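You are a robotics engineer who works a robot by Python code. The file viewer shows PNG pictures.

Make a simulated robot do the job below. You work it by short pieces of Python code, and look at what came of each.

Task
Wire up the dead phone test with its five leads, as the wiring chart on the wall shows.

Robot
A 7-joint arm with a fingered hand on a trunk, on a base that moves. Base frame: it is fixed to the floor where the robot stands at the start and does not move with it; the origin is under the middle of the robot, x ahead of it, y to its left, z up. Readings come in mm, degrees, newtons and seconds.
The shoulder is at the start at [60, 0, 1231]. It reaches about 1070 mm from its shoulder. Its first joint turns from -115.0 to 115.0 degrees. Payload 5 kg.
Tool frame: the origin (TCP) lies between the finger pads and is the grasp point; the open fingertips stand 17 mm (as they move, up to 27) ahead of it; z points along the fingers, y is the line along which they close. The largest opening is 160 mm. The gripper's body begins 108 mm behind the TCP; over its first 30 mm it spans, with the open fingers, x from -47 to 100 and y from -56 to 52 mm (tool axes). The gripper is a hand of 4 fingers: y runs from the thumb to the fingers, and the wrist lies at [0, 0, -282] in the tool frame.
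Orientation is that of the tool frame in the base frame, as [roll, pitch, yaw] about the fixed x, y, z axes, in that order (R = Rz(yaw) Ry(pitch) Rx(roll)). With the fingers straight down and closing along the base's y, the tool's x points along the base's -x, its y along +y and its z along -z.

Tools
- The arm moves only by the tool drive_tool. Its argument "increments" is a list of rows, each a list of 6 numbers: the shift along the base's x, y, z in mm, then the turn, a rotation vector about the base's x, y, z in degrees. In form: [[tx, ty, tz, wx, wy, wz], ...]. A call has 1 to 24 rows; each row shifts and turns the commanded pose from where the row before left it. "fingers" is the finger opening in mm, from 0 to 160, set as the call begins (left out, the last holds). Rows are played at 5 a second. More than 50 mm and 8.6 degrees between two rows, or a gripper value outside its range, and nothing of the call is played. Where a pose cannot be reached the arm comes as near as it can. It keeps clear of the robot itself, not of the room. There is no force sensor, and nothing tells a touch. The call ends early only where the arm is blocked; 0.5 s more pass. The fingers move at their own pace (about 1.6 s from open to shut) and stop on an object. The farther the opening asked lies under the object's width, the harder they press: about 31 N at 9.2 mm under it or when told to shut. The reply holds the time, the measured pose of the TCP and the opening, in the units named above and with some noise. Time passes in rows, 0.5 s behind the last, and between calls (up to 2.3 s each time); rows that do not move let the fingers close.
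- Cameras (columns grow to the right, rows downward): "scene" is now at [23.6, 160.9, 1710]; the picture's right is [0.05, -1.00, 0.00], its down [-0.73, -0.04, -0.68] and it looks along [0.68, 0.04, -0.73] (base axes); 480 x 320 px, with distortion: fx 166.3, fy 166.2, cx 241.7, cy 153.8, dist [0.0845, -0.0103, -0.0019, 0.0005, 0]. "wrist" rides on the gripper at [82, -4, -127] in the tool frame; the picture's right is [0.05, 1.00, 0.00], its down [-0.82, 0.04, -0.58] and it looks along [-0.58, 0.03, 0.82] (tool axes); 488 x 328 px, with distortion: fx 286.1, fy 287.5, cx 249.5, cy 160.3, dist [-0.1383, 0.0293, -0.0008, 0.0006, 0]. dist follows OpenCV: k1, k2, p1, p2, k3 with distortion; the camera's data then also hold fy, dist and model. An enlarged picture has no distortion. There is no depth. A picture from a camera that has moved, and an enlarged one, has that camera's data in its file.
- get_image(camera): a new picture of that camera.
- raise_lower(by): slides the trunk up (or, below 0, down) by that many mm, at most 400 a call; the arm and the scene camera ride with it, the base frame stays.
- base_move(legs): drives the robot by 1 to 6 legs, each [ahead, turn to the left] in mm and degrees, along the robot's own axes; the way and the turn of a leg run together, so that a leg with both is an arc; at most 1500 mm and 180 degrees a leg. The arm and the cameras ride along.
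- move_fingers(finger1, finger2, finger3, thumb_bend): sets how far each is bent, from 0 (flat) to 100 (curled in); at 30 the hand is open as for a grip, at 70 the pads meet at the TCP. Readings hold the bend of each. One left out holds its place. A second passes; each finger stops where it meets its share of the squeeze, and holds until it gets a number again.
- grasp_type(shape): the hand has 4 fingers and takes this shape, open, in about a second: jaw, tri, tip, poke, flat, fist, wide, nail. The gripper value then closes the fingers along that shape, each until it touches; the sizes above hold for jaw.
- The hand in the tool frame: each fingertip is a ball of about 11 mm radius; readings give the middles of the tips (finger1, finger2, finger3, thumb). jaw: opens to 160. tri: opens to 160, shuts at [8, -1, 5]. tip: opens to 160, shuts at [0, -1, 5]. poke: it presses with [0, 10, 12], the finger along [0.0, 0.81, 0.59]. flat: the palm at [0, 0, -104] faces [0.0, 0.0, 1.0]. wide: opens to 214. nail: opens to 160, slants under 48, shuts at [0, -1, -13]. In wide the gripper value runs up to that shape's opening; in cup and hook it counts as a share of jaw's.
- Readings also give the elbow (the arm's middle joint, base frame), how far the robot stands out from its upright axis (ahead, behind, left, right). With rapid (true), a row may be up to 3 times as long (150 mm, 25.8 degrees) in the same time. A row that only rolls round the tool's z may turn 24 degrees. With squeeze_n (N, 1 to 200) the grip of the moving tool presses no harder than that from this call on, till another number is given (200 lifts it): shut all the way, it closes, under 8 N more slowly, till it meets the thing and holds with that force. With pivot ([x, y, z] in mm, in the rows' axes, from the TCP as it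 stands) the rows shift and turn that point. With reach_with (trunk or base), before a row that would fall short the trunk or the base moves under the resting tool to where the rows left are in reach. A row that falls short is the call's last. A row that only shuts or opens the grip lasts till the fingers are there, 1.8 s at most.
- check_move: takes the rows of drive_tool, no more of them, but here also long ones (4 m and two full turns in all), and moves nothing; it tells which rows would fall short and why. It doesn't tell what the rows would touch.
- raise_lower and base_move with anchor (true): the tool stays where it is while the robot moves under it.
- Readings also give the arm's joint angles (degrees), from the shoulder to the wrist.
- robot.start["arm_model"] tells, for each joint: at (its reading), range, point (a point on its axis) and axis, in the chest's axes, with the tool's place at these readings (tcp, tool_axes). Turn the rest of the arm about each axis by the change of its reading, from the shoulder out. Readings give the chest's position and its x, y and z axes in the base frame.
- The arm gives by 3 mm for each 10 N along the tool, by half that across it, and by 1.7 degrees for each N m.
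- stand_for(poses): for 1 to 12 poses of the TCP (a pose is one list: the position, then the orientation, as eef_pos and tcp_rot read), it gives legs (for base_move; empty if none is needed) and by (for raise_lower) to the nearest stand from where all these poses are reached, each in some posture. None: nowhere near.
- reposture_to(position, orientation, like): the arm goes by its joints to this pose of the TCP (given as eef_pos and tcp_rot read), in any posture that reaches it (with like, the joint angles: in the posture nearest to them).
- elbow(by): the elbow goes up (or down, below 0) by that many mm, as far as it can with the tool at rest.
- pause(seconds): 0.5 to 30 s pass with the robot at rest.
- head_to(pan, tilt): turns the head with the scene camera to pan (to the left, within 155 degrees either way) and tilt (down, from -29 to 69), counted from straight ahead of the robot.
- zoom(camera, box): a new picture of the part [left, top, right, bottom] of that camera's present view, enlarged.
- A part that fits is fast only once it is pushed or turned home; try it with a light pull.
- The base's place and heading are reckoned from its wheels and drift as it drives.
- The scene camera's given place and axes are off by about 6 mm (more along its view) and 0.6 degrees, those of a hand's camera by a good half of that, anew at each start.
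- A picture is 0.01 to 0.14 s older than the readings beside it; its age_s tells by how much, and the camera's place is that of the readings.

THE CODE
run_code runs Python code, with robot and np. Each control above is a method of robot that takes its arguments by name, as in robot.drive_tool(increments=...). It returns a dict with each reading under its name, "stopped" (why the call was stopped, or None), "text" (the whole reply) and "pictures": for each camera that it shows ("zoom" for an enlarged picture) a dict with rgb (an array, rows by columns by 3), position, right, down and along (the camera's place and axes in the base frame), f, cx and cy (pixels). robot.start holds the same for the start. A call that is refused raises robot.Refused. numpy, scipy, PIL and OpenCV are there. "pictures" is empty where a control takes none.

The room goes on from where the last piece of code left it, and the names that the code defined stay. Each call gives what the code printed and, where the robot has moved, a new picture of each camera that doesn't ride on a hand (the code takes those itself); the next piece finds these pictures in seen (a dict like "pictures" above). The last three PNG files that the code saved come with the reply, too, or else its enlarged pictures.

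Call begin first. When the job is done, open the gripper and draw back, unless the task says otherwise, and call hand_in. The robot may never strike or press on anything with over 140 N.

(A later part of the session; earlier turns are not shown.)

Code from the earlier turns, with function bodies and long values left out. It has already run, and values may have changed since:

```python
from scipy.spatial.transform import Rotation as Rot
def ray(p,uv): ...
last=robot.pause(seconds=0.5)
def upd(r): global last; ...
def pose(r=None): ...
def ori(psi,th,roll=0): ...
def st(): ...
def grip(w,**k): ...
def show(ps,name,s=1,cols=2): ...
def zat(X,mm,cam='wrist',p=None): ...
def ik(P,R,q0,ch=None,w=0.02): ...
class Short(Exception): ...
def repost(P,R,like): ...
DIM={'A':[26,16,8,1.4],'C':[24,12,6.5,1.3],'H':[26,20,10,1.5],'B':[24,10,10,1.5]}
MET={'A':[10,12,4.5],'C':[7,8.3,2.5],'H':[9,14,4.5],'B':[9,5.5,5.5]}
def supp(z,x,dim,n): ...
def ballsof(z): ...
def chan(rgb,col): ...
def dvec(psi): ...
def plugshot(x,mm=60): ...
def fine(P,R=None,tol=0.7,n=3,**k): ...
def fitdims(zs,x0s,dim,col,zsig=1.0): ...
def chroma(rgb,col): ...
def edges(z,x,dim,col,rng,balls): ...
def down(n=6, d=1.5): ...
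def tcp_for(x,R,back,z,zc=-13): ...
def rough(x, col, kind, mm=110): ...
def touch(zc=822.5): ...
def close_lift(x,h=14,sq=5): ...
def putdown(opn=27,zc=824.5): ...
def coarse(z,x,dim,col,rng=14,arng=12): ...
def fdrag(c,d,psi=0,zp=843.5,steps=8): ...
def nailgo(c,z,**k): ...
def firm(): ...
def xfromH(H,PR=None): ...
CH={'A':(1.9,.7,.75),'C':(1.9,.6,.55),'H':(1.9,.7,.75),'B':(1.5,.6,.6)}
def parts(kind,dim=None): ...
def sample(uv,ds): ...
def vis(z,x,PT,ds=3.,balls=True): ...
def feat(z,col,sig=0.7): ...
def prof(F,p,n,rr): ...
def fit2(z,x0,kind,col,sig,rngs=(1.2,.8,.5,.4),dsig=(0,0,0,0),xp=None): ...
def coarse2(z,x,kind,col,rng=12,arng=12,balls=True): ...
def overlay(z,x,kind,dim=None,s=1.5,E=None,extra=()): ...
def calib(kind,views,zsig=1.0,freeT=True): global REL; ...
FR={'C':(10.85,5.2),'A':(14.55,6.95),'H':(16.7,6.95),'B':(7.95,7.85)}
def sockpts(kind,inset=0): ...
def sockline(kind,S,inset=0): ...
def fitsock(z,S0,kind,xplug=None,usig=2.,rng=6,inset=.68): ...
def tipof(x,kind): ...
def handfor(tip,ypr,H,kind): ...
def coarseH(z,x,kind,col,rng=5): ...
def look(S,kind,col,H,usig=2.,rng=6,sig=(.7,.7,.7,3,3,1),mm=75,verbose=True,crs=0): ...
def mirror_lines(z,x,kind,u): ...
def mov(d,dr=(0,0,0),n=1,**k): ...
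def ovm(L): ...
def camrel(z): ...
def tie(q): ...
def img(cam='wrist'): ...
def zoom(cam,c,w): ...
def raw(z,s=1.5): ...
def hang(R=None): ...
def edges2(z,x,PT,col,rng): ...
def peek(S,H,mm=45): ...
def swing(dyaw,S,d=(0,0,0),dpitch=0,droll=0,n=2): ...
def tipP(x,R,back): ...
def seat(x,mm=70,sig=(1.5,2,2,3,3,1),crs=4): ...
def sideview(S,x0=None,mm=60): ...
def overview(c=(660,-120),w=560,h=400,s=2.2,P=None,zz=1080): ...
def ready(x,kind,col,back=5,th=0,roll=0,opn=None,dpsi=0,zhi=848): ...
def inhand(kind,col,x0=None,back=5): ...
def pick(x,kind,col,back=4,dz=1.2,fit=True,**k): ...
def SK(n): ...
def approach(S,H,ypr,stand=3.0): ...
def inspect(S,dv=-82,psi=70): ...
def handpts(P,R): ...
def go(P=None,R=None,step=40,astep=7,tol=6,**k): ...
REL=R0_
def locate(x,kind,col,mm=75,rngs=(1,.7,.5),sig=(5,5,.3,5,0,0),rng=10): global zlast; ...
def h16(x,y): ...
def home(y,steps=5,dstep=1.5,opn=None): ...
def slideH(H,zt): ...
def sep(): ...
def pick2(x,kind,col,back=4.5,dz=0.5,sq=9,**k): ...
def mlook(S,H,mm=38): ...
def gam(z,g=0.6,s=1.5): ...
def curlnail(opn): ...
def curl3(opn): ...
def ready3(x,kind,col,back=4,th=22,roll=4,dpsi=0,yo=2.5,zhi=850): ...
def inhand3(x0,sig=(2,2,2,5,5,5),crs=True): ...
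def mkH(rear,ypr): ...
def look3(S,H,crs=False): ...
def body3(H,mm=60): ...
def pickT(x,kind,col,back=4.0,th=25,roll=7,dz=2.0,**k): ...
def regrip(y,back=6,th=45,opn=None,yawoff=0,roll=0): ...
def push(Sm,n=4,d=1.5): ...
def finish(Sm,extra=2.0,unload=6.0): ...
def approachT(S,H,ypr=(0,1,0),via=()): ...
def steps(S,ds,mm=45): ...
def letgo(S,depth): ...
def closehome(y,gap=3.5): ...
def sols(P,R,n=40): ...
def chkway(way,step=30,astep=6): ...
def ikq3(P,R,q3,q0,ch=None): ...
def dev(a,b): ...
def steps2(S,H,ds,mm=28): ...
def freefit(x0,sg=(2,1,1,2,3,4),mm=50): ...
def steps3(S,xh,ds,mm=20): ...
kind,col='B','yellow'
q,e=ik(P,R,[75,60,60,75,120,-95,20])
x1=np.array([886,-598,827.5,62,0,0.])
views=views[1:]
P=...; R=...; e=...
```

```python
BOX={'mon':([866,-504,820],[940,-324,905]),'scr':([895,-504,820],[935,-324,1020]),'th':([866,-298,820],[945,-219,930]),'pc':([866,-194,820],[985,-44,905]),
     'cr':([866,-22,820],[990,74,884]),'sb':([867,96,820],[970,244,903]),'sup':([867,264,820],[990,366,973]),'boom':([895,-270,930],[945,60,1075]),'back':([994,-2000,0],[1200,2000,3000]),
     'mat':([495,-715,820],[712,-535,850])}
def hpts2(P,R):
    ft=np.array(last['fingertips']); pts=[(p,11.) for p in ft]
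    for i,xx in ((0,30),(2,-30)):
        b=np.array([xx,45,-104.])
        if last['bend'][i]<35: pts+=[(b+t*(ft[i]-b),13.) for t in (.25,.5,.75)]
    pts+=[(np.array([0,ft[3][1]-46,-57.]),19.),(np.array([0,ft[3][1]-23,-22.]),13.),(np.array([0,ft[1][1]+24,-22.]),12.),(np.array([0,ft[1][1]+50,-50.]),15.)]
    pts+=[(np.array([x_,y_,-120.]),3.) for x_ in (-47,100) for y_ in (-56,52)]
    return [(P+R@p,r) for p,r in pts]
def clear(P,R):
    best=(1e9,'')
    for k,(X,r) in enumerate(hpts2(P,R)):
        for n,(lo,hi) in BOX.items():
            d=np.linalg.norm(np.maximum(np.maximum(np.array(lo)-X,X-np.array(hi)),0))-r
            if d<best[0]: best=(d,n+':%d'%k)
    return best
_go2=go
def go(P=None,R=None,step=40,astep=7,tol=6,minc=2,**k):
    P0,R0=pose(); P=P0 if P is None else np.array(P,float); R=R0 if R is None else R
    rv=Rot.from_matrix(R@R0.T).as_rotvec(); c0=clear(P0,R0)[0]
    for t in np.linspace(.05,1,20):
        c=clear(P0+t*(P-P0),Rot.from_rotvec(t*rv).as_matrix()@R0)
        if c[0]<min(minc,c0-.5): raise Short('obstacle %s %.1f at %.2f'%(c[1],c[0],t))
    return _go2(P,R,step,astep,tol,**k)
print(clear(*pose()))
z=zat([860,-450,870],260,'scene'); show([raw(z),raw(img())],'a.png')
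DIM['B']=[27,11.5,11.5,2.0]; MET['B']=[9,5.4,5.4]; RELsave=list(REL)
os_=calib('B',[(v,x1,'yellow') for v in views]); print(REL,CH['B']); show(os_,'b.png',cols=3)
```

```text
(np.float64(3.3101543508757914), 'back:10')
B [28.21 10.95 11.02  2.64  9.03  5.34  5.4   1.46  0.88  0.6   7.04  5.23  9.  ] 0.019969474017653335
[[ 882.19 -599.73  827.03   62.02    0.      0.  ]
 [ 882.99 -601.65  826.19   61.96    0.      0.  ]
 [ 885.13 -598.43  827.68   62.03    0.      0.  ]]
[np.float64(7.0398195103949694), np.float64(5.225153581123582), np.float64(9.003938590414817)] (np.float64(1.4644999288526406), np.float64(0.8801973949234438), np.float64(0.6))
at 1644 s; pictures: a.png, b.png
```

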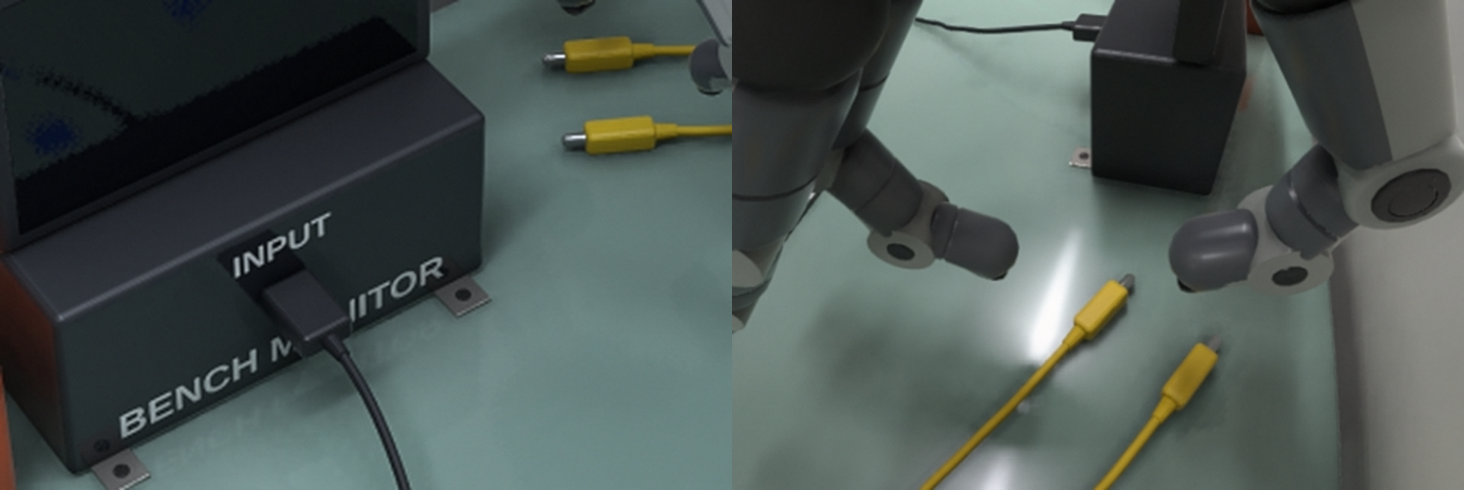

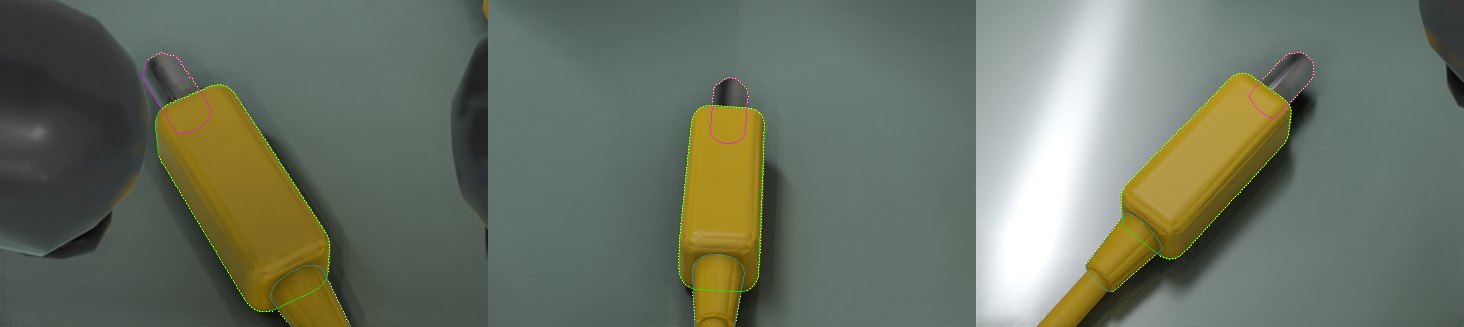

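```python
DIM['B']=[28.2,11.0,11.0,2.64]; MET['B']=[9.03,5.35,5.35]
go([872,-615,870],ori(62,0,2)); grip(20,squeeze_n=200)
x1,rms,o=locate([883,-600,0,62,0,0],kind,col); print(x1,rms)
Pc=x1[:3]-dvec(x1[3])*24; R=ori(x1[3],0,1.5)
go([Pc[0],Pc[1],836],R); a=raw(img(),1); st(); touch(823.3)
d=dvec(x1[3]+90); ims=[a,raw(img(),1)]
for i in range(3):
    mov(d*11,n=3); ims.append(raw(img(),1)); print(pose()[0])
mov(-d*5); mov([0,0,30],n=3); ims.append(raw(img(),1)); show(ims,'a.png',cols=3)
x1,rms,o=locate(x1+np.r_[d*24,0,0,0],kind,col); print(x1,rms); show([o],'b.png')
```

```text
[ 882.63 -600.41  826.97   61.93    0.      0.  ] 0.015353234370993984
P [ 872.73 -621.87  836.5 ] z [-0.03  0.01 -1.  ] y [-0.88  0.47  0.03] w 19.5 q [59.4, 86.3, 78.8, 39.3, 134.9, -106.1, 40.9] elb [ 525.06 -451.73 1138.4 ] chest [ 236.56 -137.29 1122.7 ]
touch z 822.9 roll 1.8
[ 862.41 -616.75  823.9 ]
[ 851.18 -612.17  823.  ]
[ 841.76 -605.98  822.6 ]
[ 872.1  -592.55  827.1    64.78    0.      0.  ] 0.020128571385376933
at 1654 s; pictures: scene, a.png, b.png
```

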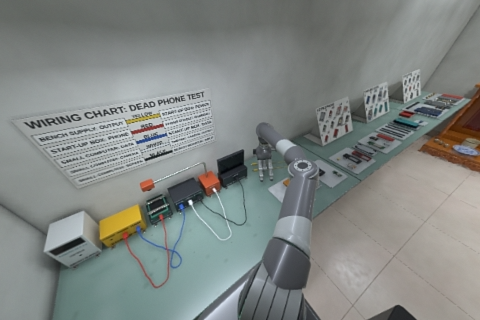

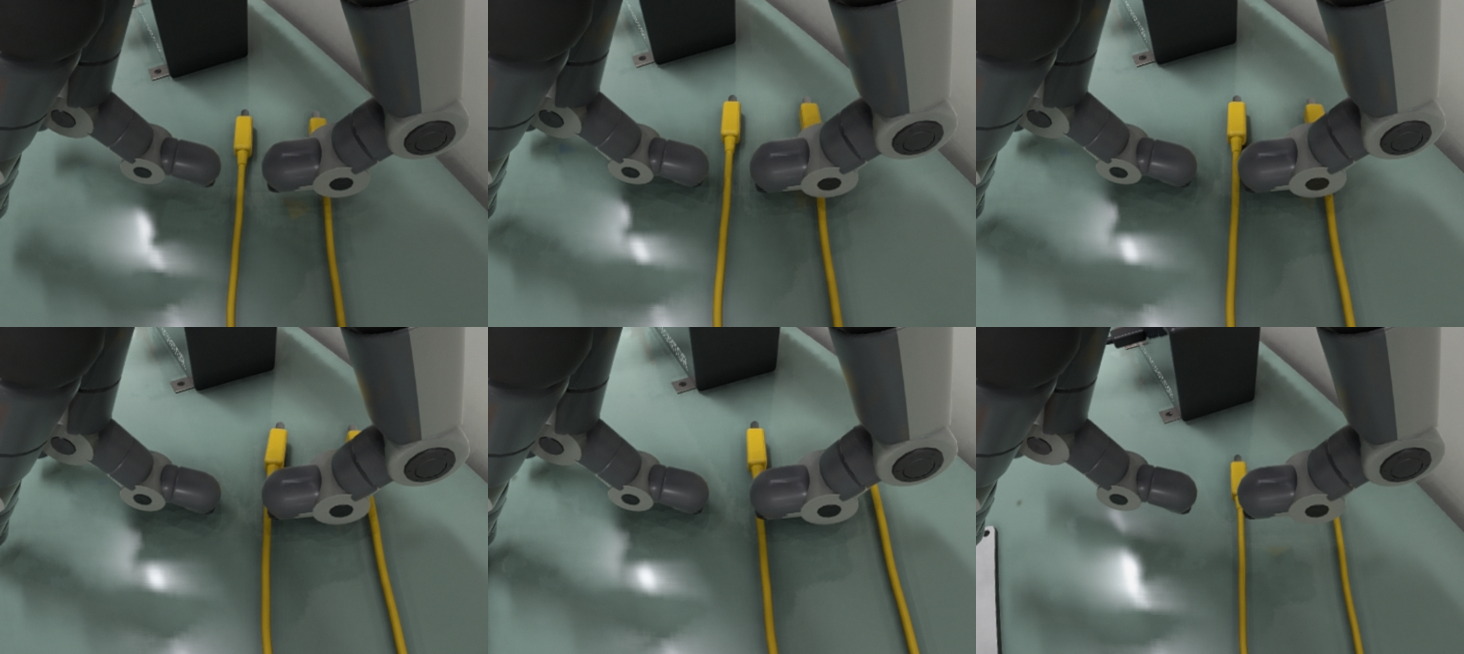

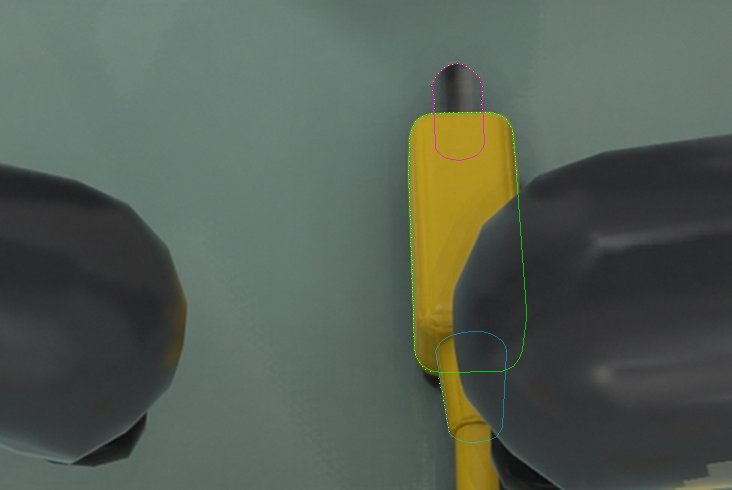

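```python
grip(23.5,squeeze_n=200)
x,o=ready(x1,kind,col,back=10,roll=1.5,opn=23)
touch(x[2]-5.5+1.0); g0=plugshot(x,70)
x2,g1,g2=close_lift(x,h=14)
xh,H,o0=inhand3(x2+[0,0,2,0,0,0]); upd(robot.pause(seconds=2)); H,o1=body3(H)
show([raw(g0),raw(g1),o0,o1],'a.png'); st()
```

```text
loc [ 872.84 -593.39  826.96   65.04    0.      0.  ] 0.016238483741966497
loc [ 871.14 -593.55  828.41   65.22    0.      0.  ] 0.023636242153374423 off [-0.52 -0.41]
touch z 823.2 roll 1.6
shut nail 3.1 [[30.9, 105.0, -0.6], [-0.2, 11.3, -12.7], [-29.9, 110.7, -3.0], [0.2, -16.2, -14.5]] [18.0, 74.0, 13.0, 86.0]
lift nail 2.8 [[29.8, 101.3, 0.6], [0.3, 9.8, -12.6], [-29.9, 110.7, -3.0], [0.2, -16.2, -14.5]] [22.0, 74.0, 13.0, 86.0]
in hand rear [11.15 -2.28 -2.41] tip [-26.08  -2.24  -2.46] ypr [ 0.06  0.07 -1.74] world [ 873.85 -595.42  841.14   64.96    0.17   -0.44] rms 0.023 sep 26.0 dz -1.9
t 1662.6 rear [11.19 -2.28 -2.43] tip [-26.04  -2.28  -2.54] ypr [ 0.01  0.17 -1.73] world [64.9   0.27 -0.43] rms 0.021 [9.8, -12.6] [-16.2, -14.5]
P [ 876.34 -584.39  838.8 ] z [-0.02  0.01 -1.  ] y [-0.91  0.42  0.02] w 2.8 q [62.4, 83.7, 76.4, 50.8, 135.8, -102.3, 43.9] elb [ 508.36 -457.56 1156.7 ] chest [ 236.78 -137.57 1122.7 ]
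at 1663 s; pictures: scene, a.png
```

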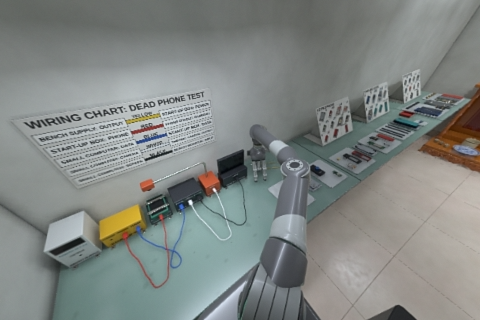

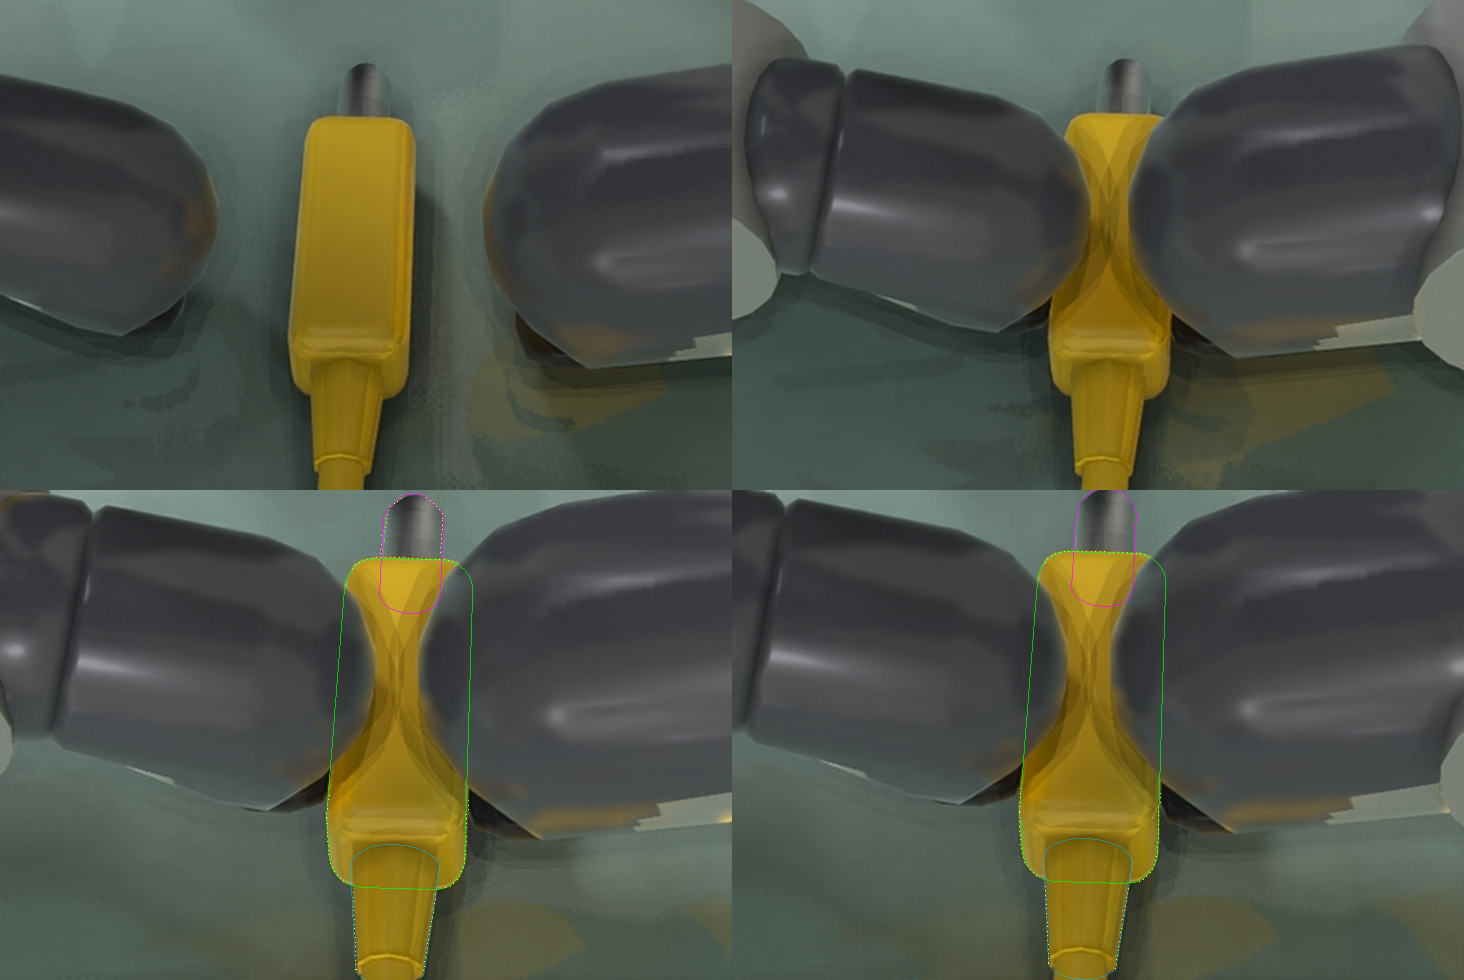

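```python
firm(); H,o0=body3(H); upd(robot.pause(seconds=3)); H,o1=body3(H); show([o0,o1],'a.png')
way=[([850,-620,950],ori(62,5,0)),([820,-650,1150],ori(55,25,0)),([800,-640,1400],ori(50,45,0)),([790,-600,1490],ori(40,50,0)),([760,-300,1490],ori(25,50,0)),([700,185,1490],ori(0,50,0)),([540,190,1260],ori(0,40,0)),([500,250,1100],ori(5,25,0)),([760,250,850],ori(5,0,0))]
way=[(np.array(p,float),r) for p,r in way]
for k in range(2,len(way)+1): print(k,chkway(way[:k],150,25))
```

```text
firm w=0.0 fingers 129.7 [[30.1, 125.3, -15.5], [-0.1, 10.3, -10.9], [-29.9, 123.3, -13.1], [0.4, -14.7, -13.9]] [0.0, 74.0, 2.0, 86.0]
t 1665.8 rear [11.18 -1.95 -1.49] tip [-26.05  -2.12  -1.6 ] ypr [-0.26  0.17  1.02] world [64.63  0.26  2.32] rms 0.021 [10.3, -10.9] [-14.7, -13.9]
t 1668.8 rear [11.2  -1.94 -1.53] tip [-26.03  -2.14  -1.64] ypr [-0.3   0.17  1.13] world [64.59  0.26  2.43] rms 0.018 [10.3, -10.9] [-14.7, -13.9]
2 (3, 'row 3 (row 3: the arm is stretched; short by 78.0 mm and 8.0 degrees; the last pose is in reach with the trunk moved by 100.0 mm; with reach_with the robot looks for a place from which the rows are in reach)')
3 (5, 'row 3, 4, 5 (row 3: the arm is stretched; short by 78.0 mm and 8.0 degrees; no clear posture reaches the last pose from here; with reach_with the robot looks for a place from which the rows are in reach)')
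4 (6, 'row 3, 4, 5, 6 (row 3: the arm is stretched; short by 78.0 mm and 8.0 degrees; the last pose is in reach with the trunk moved by 200.0 mm; with reach_with the robot looks for a place from which the rows are in reach)')
5 (9, 'row 3, 4, 5, 6, 7, 8, 9 (row 3: the arm is stretched; short by 78.0 mm and 8.0 degrees; another posture of the arm reaches the last pose; with reach_with the robot looks for a place from which the rows are in reach)')
6 (13, 'row 3, 4, 5, 6, 7, 8, 9, 10, 11, 12, 13 (row 3: the arm is stretched; short by 78.0 mm and 8.0 degrees; another posture of the arm reaches the last pose; with reach_with the robot looks for a place from which the rows are in reach)')
7 (15, 'row 3, 4, 5, 6, 7, 8, 9, 10, 11, 12, 13, 14, 15 (row 3: the arm is stretched; short by 78.0 mm and 8.0 degrees; another posture of the arm reaches the last pose; with reach_with the robot looks for a place from which the rows are in reach)')
8 (17, 'row 3, 4, 5, 6, 7, 8, 9, 10, 11, 12, 13, 14, 15, 16, 17 (row 3: the arm is stretched; short by 78.0 mm and 8.0 degrees; another posture of the arm reaches the last pose; with reach_with the robot looks for a place from which the rows are in reach)')
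9 (20, 'row 3, 4, 5, 6, 7, 8, 9, 10, 11, 12, 13, 14, 15, 16, 17, 18, 19, 20 (row 3: the arm is stretched; short by 78.0 mm and 8.0 degrees; another posture of the arm reaches the last pose; with reach_with the robot looks for a place from which the rows are in reach)')
at 1669 s; pictures: scene, a.png
```

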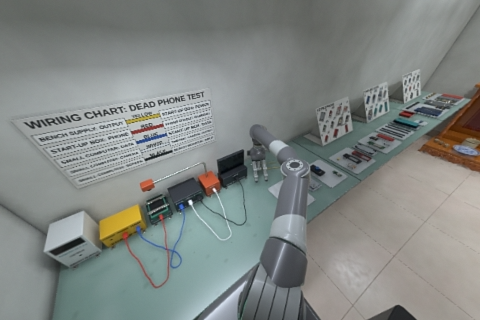

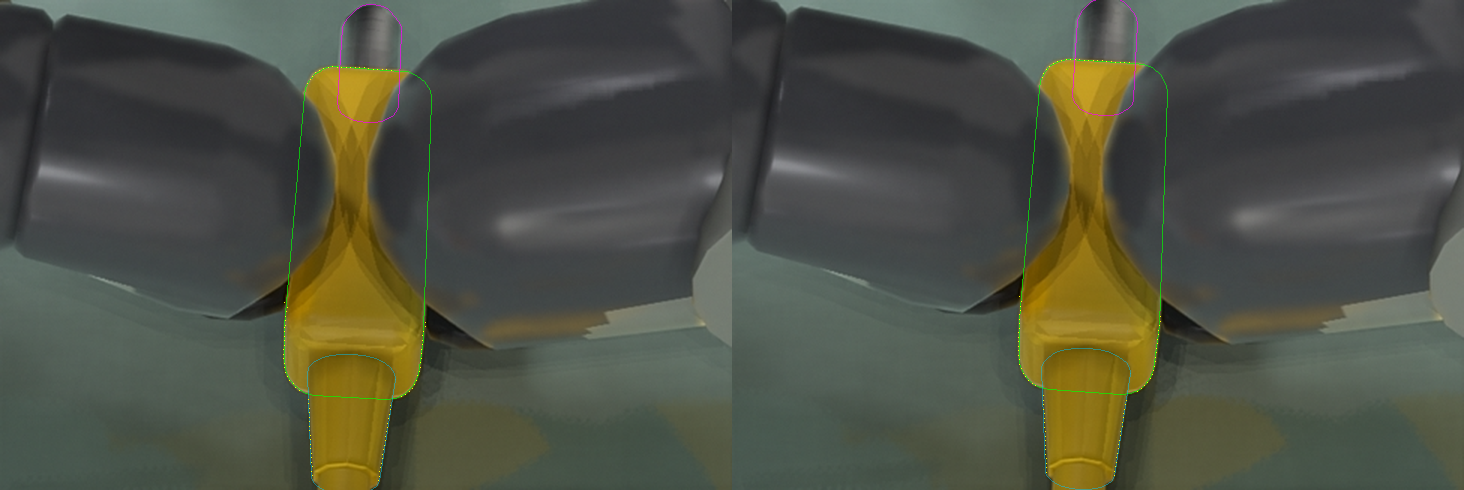

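```python
go([830,-625,880],ori(60,0,0),step=12); upd(robot.raise_lower(by=245)); st(); H,o0=body3(H)
p=img('scene'); show([o0,raw(zat([850,-680,950],700,'scene',p))],'a.png')
way=[([810,-620,1250],ori(35,10,0)),([790,-580,1400],ori(20,20,0)),([770,-520,1490],ori(15,25,0)),([750,-200,1490],ori(15,25,0)),([700,185,1490],ori(15,25,0)),([540,190,1260],ori(15,15,0)),([500,250,1100],ori(15,10,0)),([760,250,850],ori(10,0,0))]
way=[(np.array(p,float),r) for p,r in way]
for k in range(2,len(way)+1): print(k,chkway(way[:k],120,25))
```

```text
P [ 829.25 -624.27 1124.1 ] z [-0.01  0.   -1.  ] y [-0.87  0.5   0.01] w 129.7 q [70.1, 79.2, 76.6, 56.4, 138.6, -103.1, 46.4] elb [ 461.36 -484.18 1430.2 ] chest [ 234.88 -136.94 1365.8 ]
t 1674.0 rear [11.3  -1.94 -1.62] tip [-25.93  -1.93  -1.72] ypr [0.01 0.15 1.21] world [60.21  0.05  1.51] rms 0.021 [10.3, -10.9] [-14.7, -13.9]
2 (4, None)
3 (5, None)
4 (8, None)
5 (12, None)
6 (15, None)
7 (17, None)
8 (21, None)
at 1674 s; pictures: scene, a.png
```

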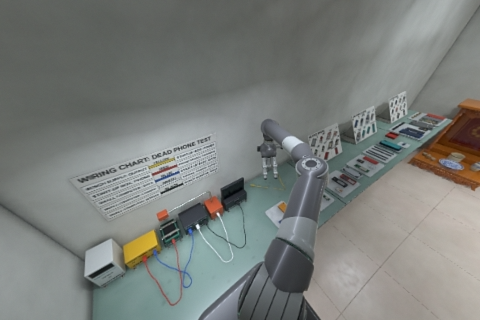

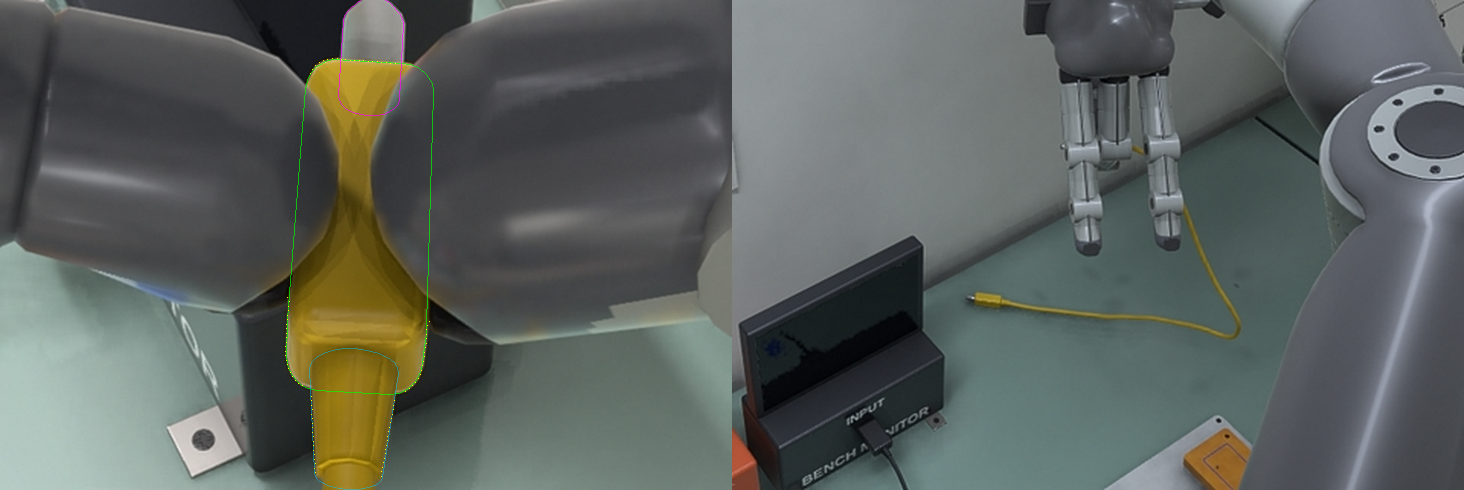

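```python
ims=[]
for P,R in (([830,-610,1260],ori(40,10,0)),([835,-595,1400],ori(22,20,0)),([835,-575,1500],ori(15,27,0))):
    go(P,R,step=14,astep=3); st(); H,o0=body3(H); ims.append(raw(zat([820,-620,930],600,'scene')))
show(ims+[o0],'a.png')
```

```text
P [ 829.33 -611.96 1260.9 ] z [ 0.13  0.11 -0.98] y [-0.64  0.77  0.  ] w 129.7 q [73.8, 71.2, 83.3, 54.8, 153.3, -110.0, 67.1] elb [ 437.1  -478.85 1489.5 ] chest [ 235.67 -137.1  1367.5 ]
t 1676.8 rear [10.65 -1.95 -0.78] tip [-26.58  -2.06  -0.82] ypr [-0.17  0.07  1.4 ] world [39.52 10.07  1.53] rms 0.040 [10.3, -10.9] [-14.7, -13.9]
P [ 835.68 -595.42 1399.5 ] z [ 0.32  0.12 -0.94] y [-0.38  0.93 -0.01] w 129.7 q [77.5, 66.5, 97.2, 54.3, 156.3, -114.6, 89.2] elb [ 411.86 -474.56 1526.8 ] chest [ 235.67 -137.42 1367.1 ]
t 1680.0 rear [10.6  -1.94 -0.71] tip [-26.63  -2.06  -0.73] ypr [-0.17  0.03  1.48] world [22.22 19.83  1.14] rms 0.041 [10.3, -10.9] [-14.7, -13.9]
P [ 833.8  -573.19 1499.2 ] z [ 0.44  0.12 -0.89] y [-0.25  0.97  0.  ] w 129.7 q [78.4, 63.1, 107.4, 52.1, 157.6, -118.3, 101.0] elb [ 400.47 -459.39 1554.2 ] chest [ 235.52 -137.26 1367.  ]
t 1684.0 rear [10.56 -1.95 -0.67] tip [-26.67  -2.06  -0.68] ypr [-0.17  0.02  1.51] world [14.41 27.11  1.89] rms 0.036 [10.3, -10.9] [-14.7, -13.9]
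at 1686 s; pictures: scene, a.png
```

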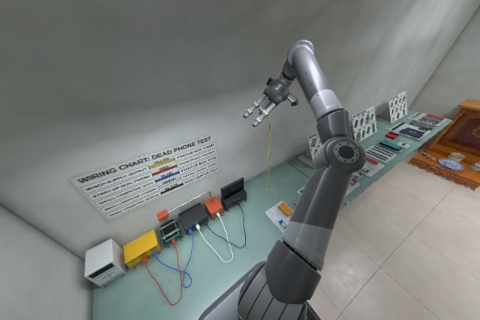

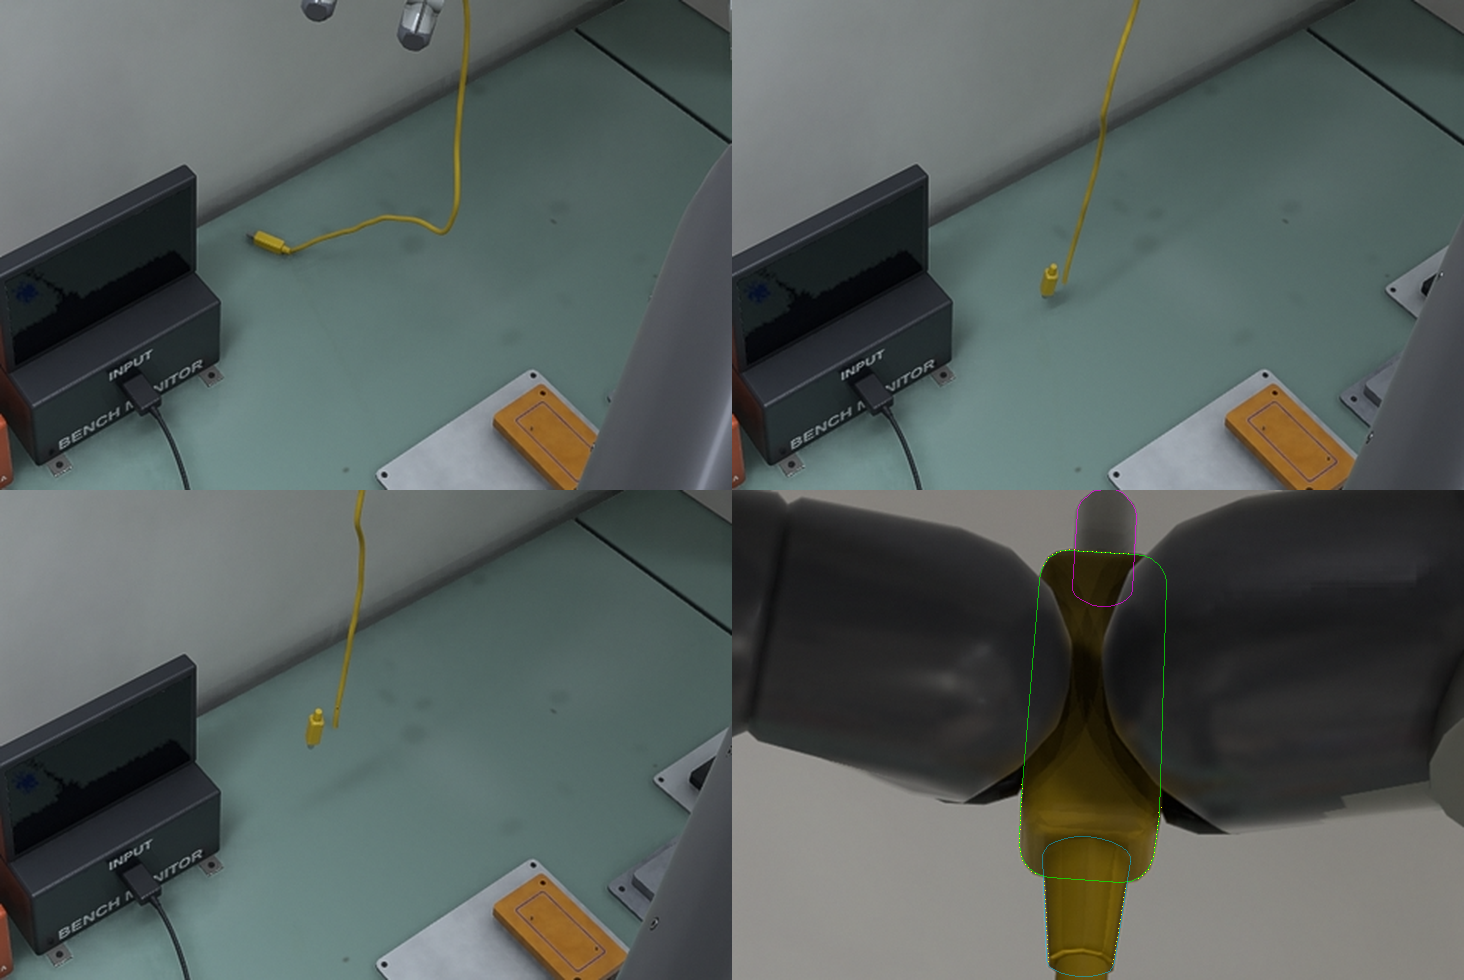

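```python
z=zat([820,-620,930],600,'scene'); o,v=ray(z,np.array([322/1.5,(728-490)/1.5]))
X=o+v*(790-o[0])/v[0]; print(X, z['rgb'].shape)
a=zat(X,200,'scene'); upd(robot.pause(seconds=1.0)); b=zat(X,200,'scene')
show([a,b],'a.png',s=1.5)
```

```text
[ 790.   -547.74 1011.41] (320, 480, 3)
at 1692 s; pictures: scene, a.png
```

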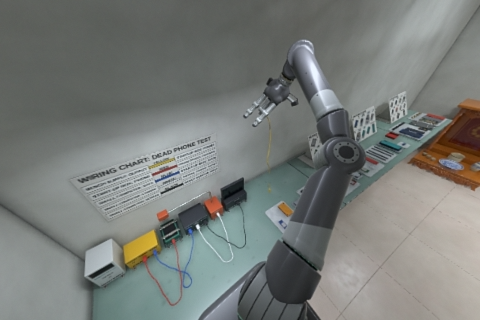

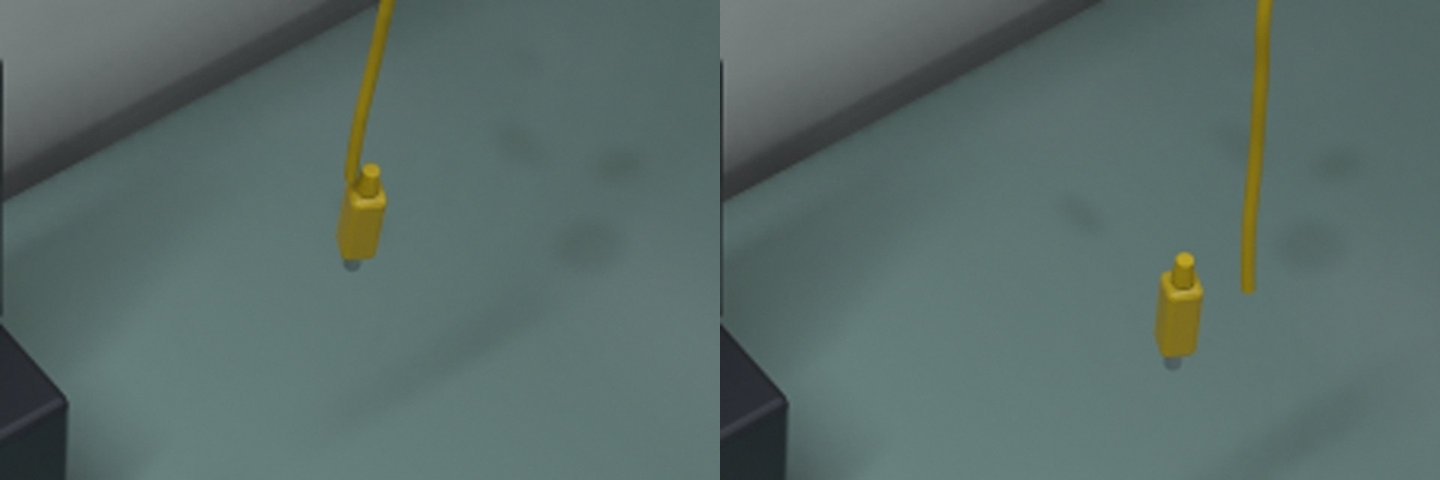

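```python
way=[([790,-500,1500],ori(15,27,0)),([770,-200,1500],ori(15,27,0)),([715,185,1500],ori(15,27,0))]
way=[(np.array(p,float),r) for p,r in way]; print(chkway(way,60,25))
for P,R in way:
    go(P,R,step=16,astep=3); st(); H,o0=body3(H)
upd(robot.head_to(pan=20,tilt=45)); upd(robot.pause(seconds=2))
show([raw(zat([680,185,950],600,'scene')),o0],'a.png')
```

```text
(15, None)
P [ 789.45 -501.21 1501.3 ] z [ 0.44  0.12 -0.89] y [-0.26  0.97 -0.  ] w 129.7 q [91.1, 62.7, 113.5, 75.7, 158.2, -111.2, 109.4] elb [ 326.45 -475.03 1558.6 ] chest [ 235.55 -137.16 1367.2 ]
t 1696.4 rear [10.53 -1.97 -0.67] tip [-26.7   -2.09  -0.68] ypr [-0.17  0.03  1.67] world [14.9  27.23  1.66] rms 0.039 [10.3, -10.9] [-14.7, -13.9]
P [ 769.63 -199.32 1500.9 ] z [ 0.44  0.12 -0.89] y [-0.26  0.97  0.  ] w 129.7 q [92.8, 48.7, 123.7, 106.3, 159.5, -91.6, 134.8] elb [ 318.69 -413.12 1635.9 ] chest [ 234.5  -136.18 1366.2 ]
t 1701.9 rear [10.49 -1.98 -0.7 ] tip [-26.74  -2.13  -0.82] ypr [-0.24  0.19  2.  ] world [14.63 27.19  2.22] rms 0.029 [10.3, -10.9] [-14.7, -13.9]
P [ 717.5   186.98 1500.4 ] z [ 0.44  0.12 -0.89] y [-0.26  0.97  0.  ] w 129.8 q [45.6, 19.3, 106.6, 99.1, 164.1, -82.1, 166.1] elb [ 404.8 -196.1 1734.8] chest [ 235.14 -137.13 1366.8 ]
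t 1709.9 rear [10.46 -2.01 -0.74] tip [-26.77  -2.18  -0.98] ypr [-0.26  0.37  2.35] world [14.61 27.27  2.69] rms 0.038 [10.3, -10.9] [-14.7, -13.9]
at 1716 s; pictures: scene, a.png
```

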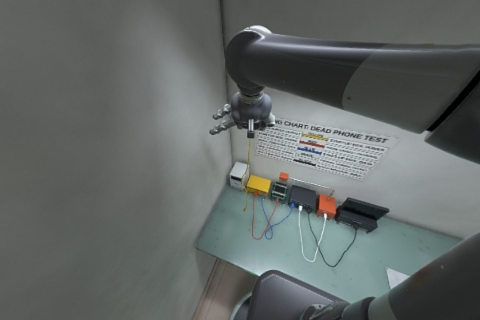

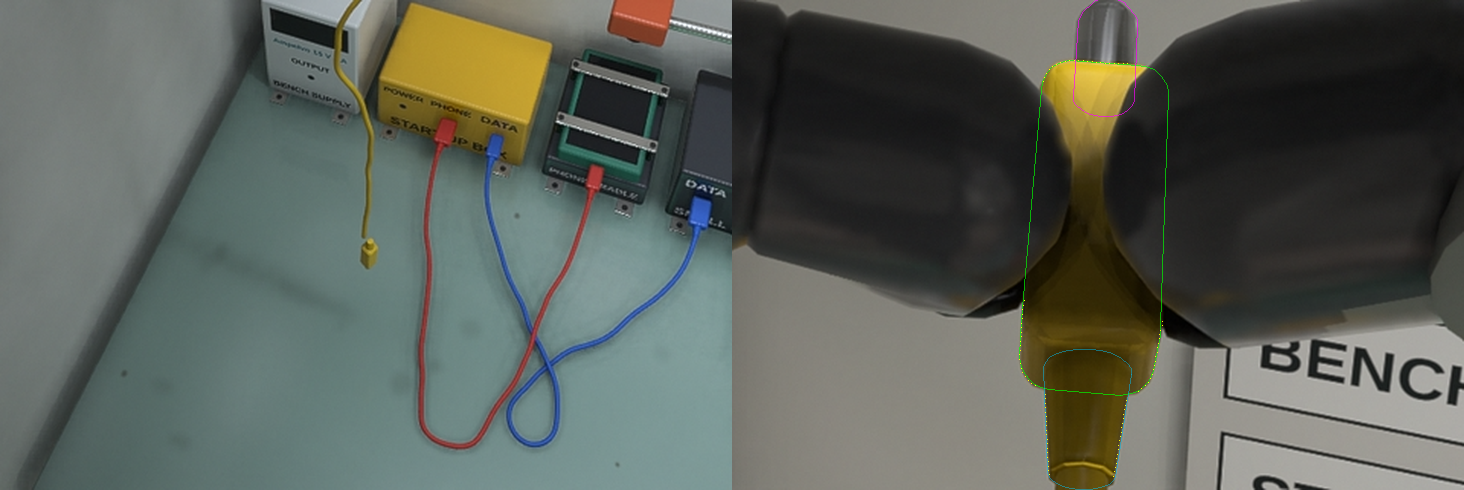

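```python
def sv(c=(640,220,850),mm=560): return raw(zat(list(c),mm,'scene'))
way=[([725,215,1460],ori(20,22,0)),([690,215,1380],ori(20,20,0)),([600,215,1290],ori(20,15,0)),([540,225,1200],ori(20,12,0)),([540,255,1100],ori(20,8,0)),([760,250,850],ori(10,0,0))]
way=[(np.array(p,float),r) for p,r in way]; print(chkway(way,50,25))
ims=[]
for P,R in way[:3]:
    go(P,R,step=10,astep=3); st(); ims.append(sv())
H,o0=body3(H); show(ims+[o0],'a.png')
```

```text
(19, None)
P [ 724.51  214.37 1458.5 ] z [ 0.35  0.13 -0.93] y [-0.34  0.94  0.  ] w 129.8 q [28.4, 23.4, 91.4, 96.8, 163.5, -82.3, 163.1] elb [ 447.16 -176.15 1724.2 ] chest [ 235.07 -137.32 1367.1 ]
P [ 689.02  214.79 1381.4 ] z [ 0.32  0.11 -0.94] y [-0.34  0.94 -0.  ] w 129.8 q [28.2, 23.8, 90.7, 108.1, 158.2, -73.0, 167.1] elb [ 450.61 -176.56 1720.4 ] chest [ 235.52 -137.57 1367.4 ]
P [ 599.94  216.29 1290.9 ] z [ 0.24  0.09 -0.97] y [-0.34  0.94  0.  ] w 129.8 q [23.8, 20.5, 88.4, 121.7, 156.8, -61.5, 172.6] elb [ 437.25 -153.99 1728.4 ] chest [ 235.55 -136.53 1366.8 ]
t 1728.4 rear [10.45 -2.   -0.67] tip [-26.78  -2.23  -0.94] ypr [-0.34  0.42  2.82] world [19.64 15.52  3.01] rms 0.017 [10.3, -10.9] [-14.7, -13.9]
at 1728 s; pictures: scene, a.png
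```

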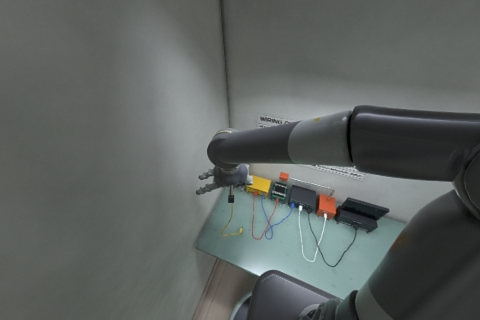

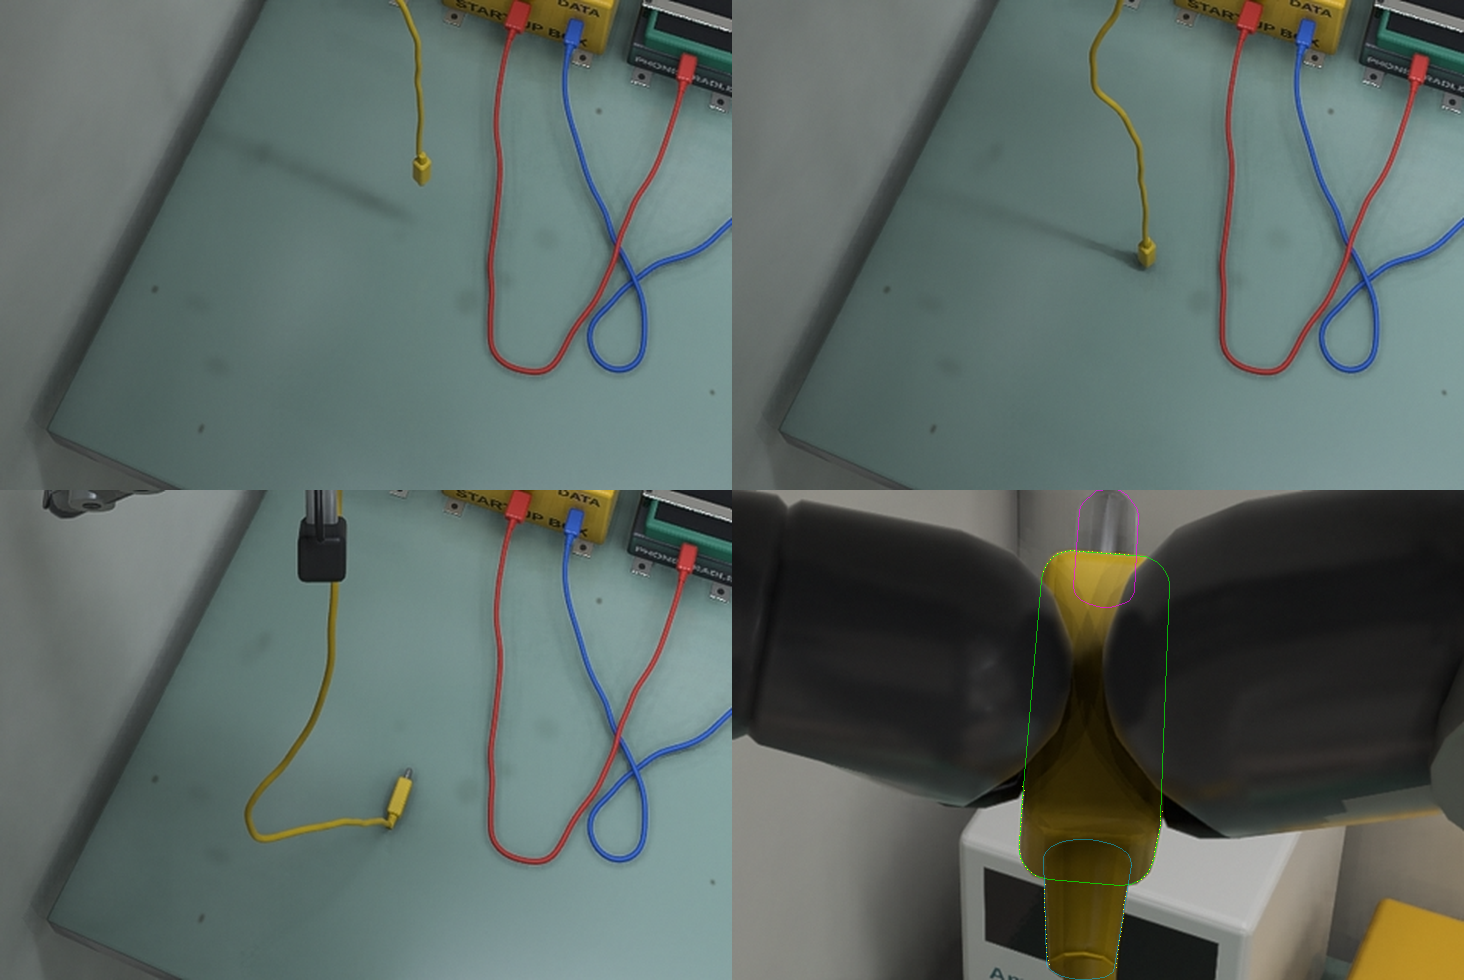

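```python
ims=[sv()]
for P,R in [way[3],way[4],(np.array([650,255,975.]),ori(16,5,0))]:
    go(P,R,step=10,astep=3); st(); ims.append(sv())
show(ims,'a.png')
```

```text
P [ 539.82  225.01 1198.3 ] z [ 0.19  0.07 -0.98] y [-0.34  0.94 -0.  ] w 129.8 q [-7.5, 16.1, 58.1, 129.2, 155.6, -45.4, 173.2] elb [ 414.22  -88.26 1734.6 ] chest [ 235.8  -137.04 1366.8 ]
P [ 541.2  252.9 1101.1] z [ 0.14  0.05 -0.99] y [-0.34  0.94 -0.  ] w 129.8 q [-37.4, 27.5, 26.9, 124.9, 150.2, -33.8, 173.6] elb [ 451.51    4.2  1693.5 ] chest [ 235.89 -137.07 1366.5 ]
Traceback (most recent call last):
  File "code294", line 3, in <module>
    go(P,R,step=10,astep=3); st(); ims.append(sv())
    ~~^^^^^^^^^^^^^^^^^^^^^
  File "code285", line 26, in go
    return _go2(P,R,step,astep,tol,**k)
  File "code93", line 12, in go
    if m>WALL-4: raise Short('wall %.0f'%m)
                 ^^^^^^^^^^^^^^^^^^^^^^^^^^
Short: wall 393
at 1734 s; pictures: scene, 3912_zoom.png, 3916_zoom.png, 3920_zoom.png
```

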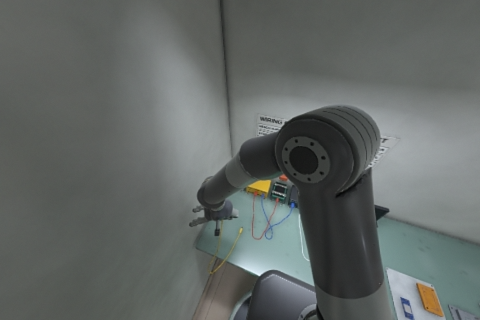

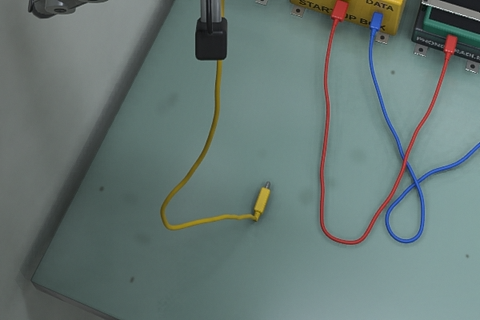

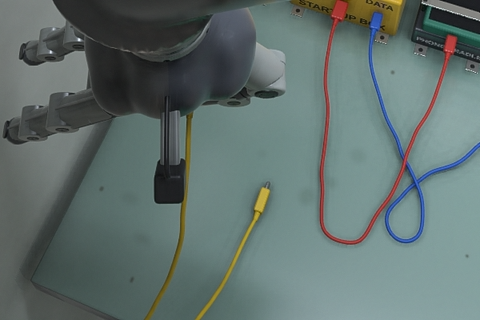

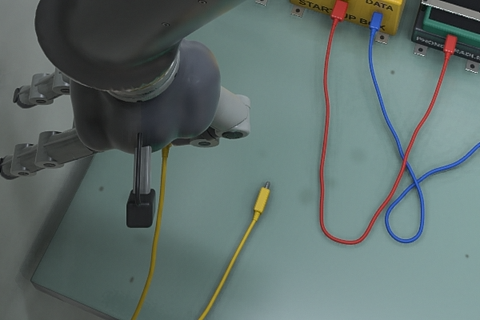

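```python
ims=[]
way=[(np.array([650,245,985.]),ori(20,5,0)),(np.array([765,245,860.]),ori(15,0,2))]; print(chkway(way))
for P,R in way:
    go(P,R,step=10,astep=3); st(); ims.append(sv(mm=700))
H,o0=body3(H); show(ims+[o0,raw(img())],'a.png')
```

```text
(12, None)
P [650.05 245.57 984.3 ] z [ 0.07  0.03 -1.  ] y [-0.35  0.94  0.  ] w 129.8 q [-30.4, 48.3, 21.3, 110.2, 143.5, -29.7, 162.1] elb [ 556.6    34.05 1600.1 ] chest [ 235.7  -136.69 1366.5 ]
P [765.12 246.18 859.9 ] z [-0.01  0.03 -1.  ] y [-0.26  0.96  0.03] w 129.8 q [-21.5, 72.8, 24.3, 81.6, 148.9, -39.0, 149.8] elb [ 642.56   17.78 1444.7 ] chest [ 235.52 -136.94 1366.5 ]
t 1742.1 rear [10.45 -1.97 -0.51] tip [-26.77  -2.13  -0.76] ypr [-0.24  0.38  4.2 ] world [14.95  0.47  6.1 ] rms 0.022 [10.3, -10.9] [-14.7, -13.9]
at 1742 s; pictures: scene, a.png
```

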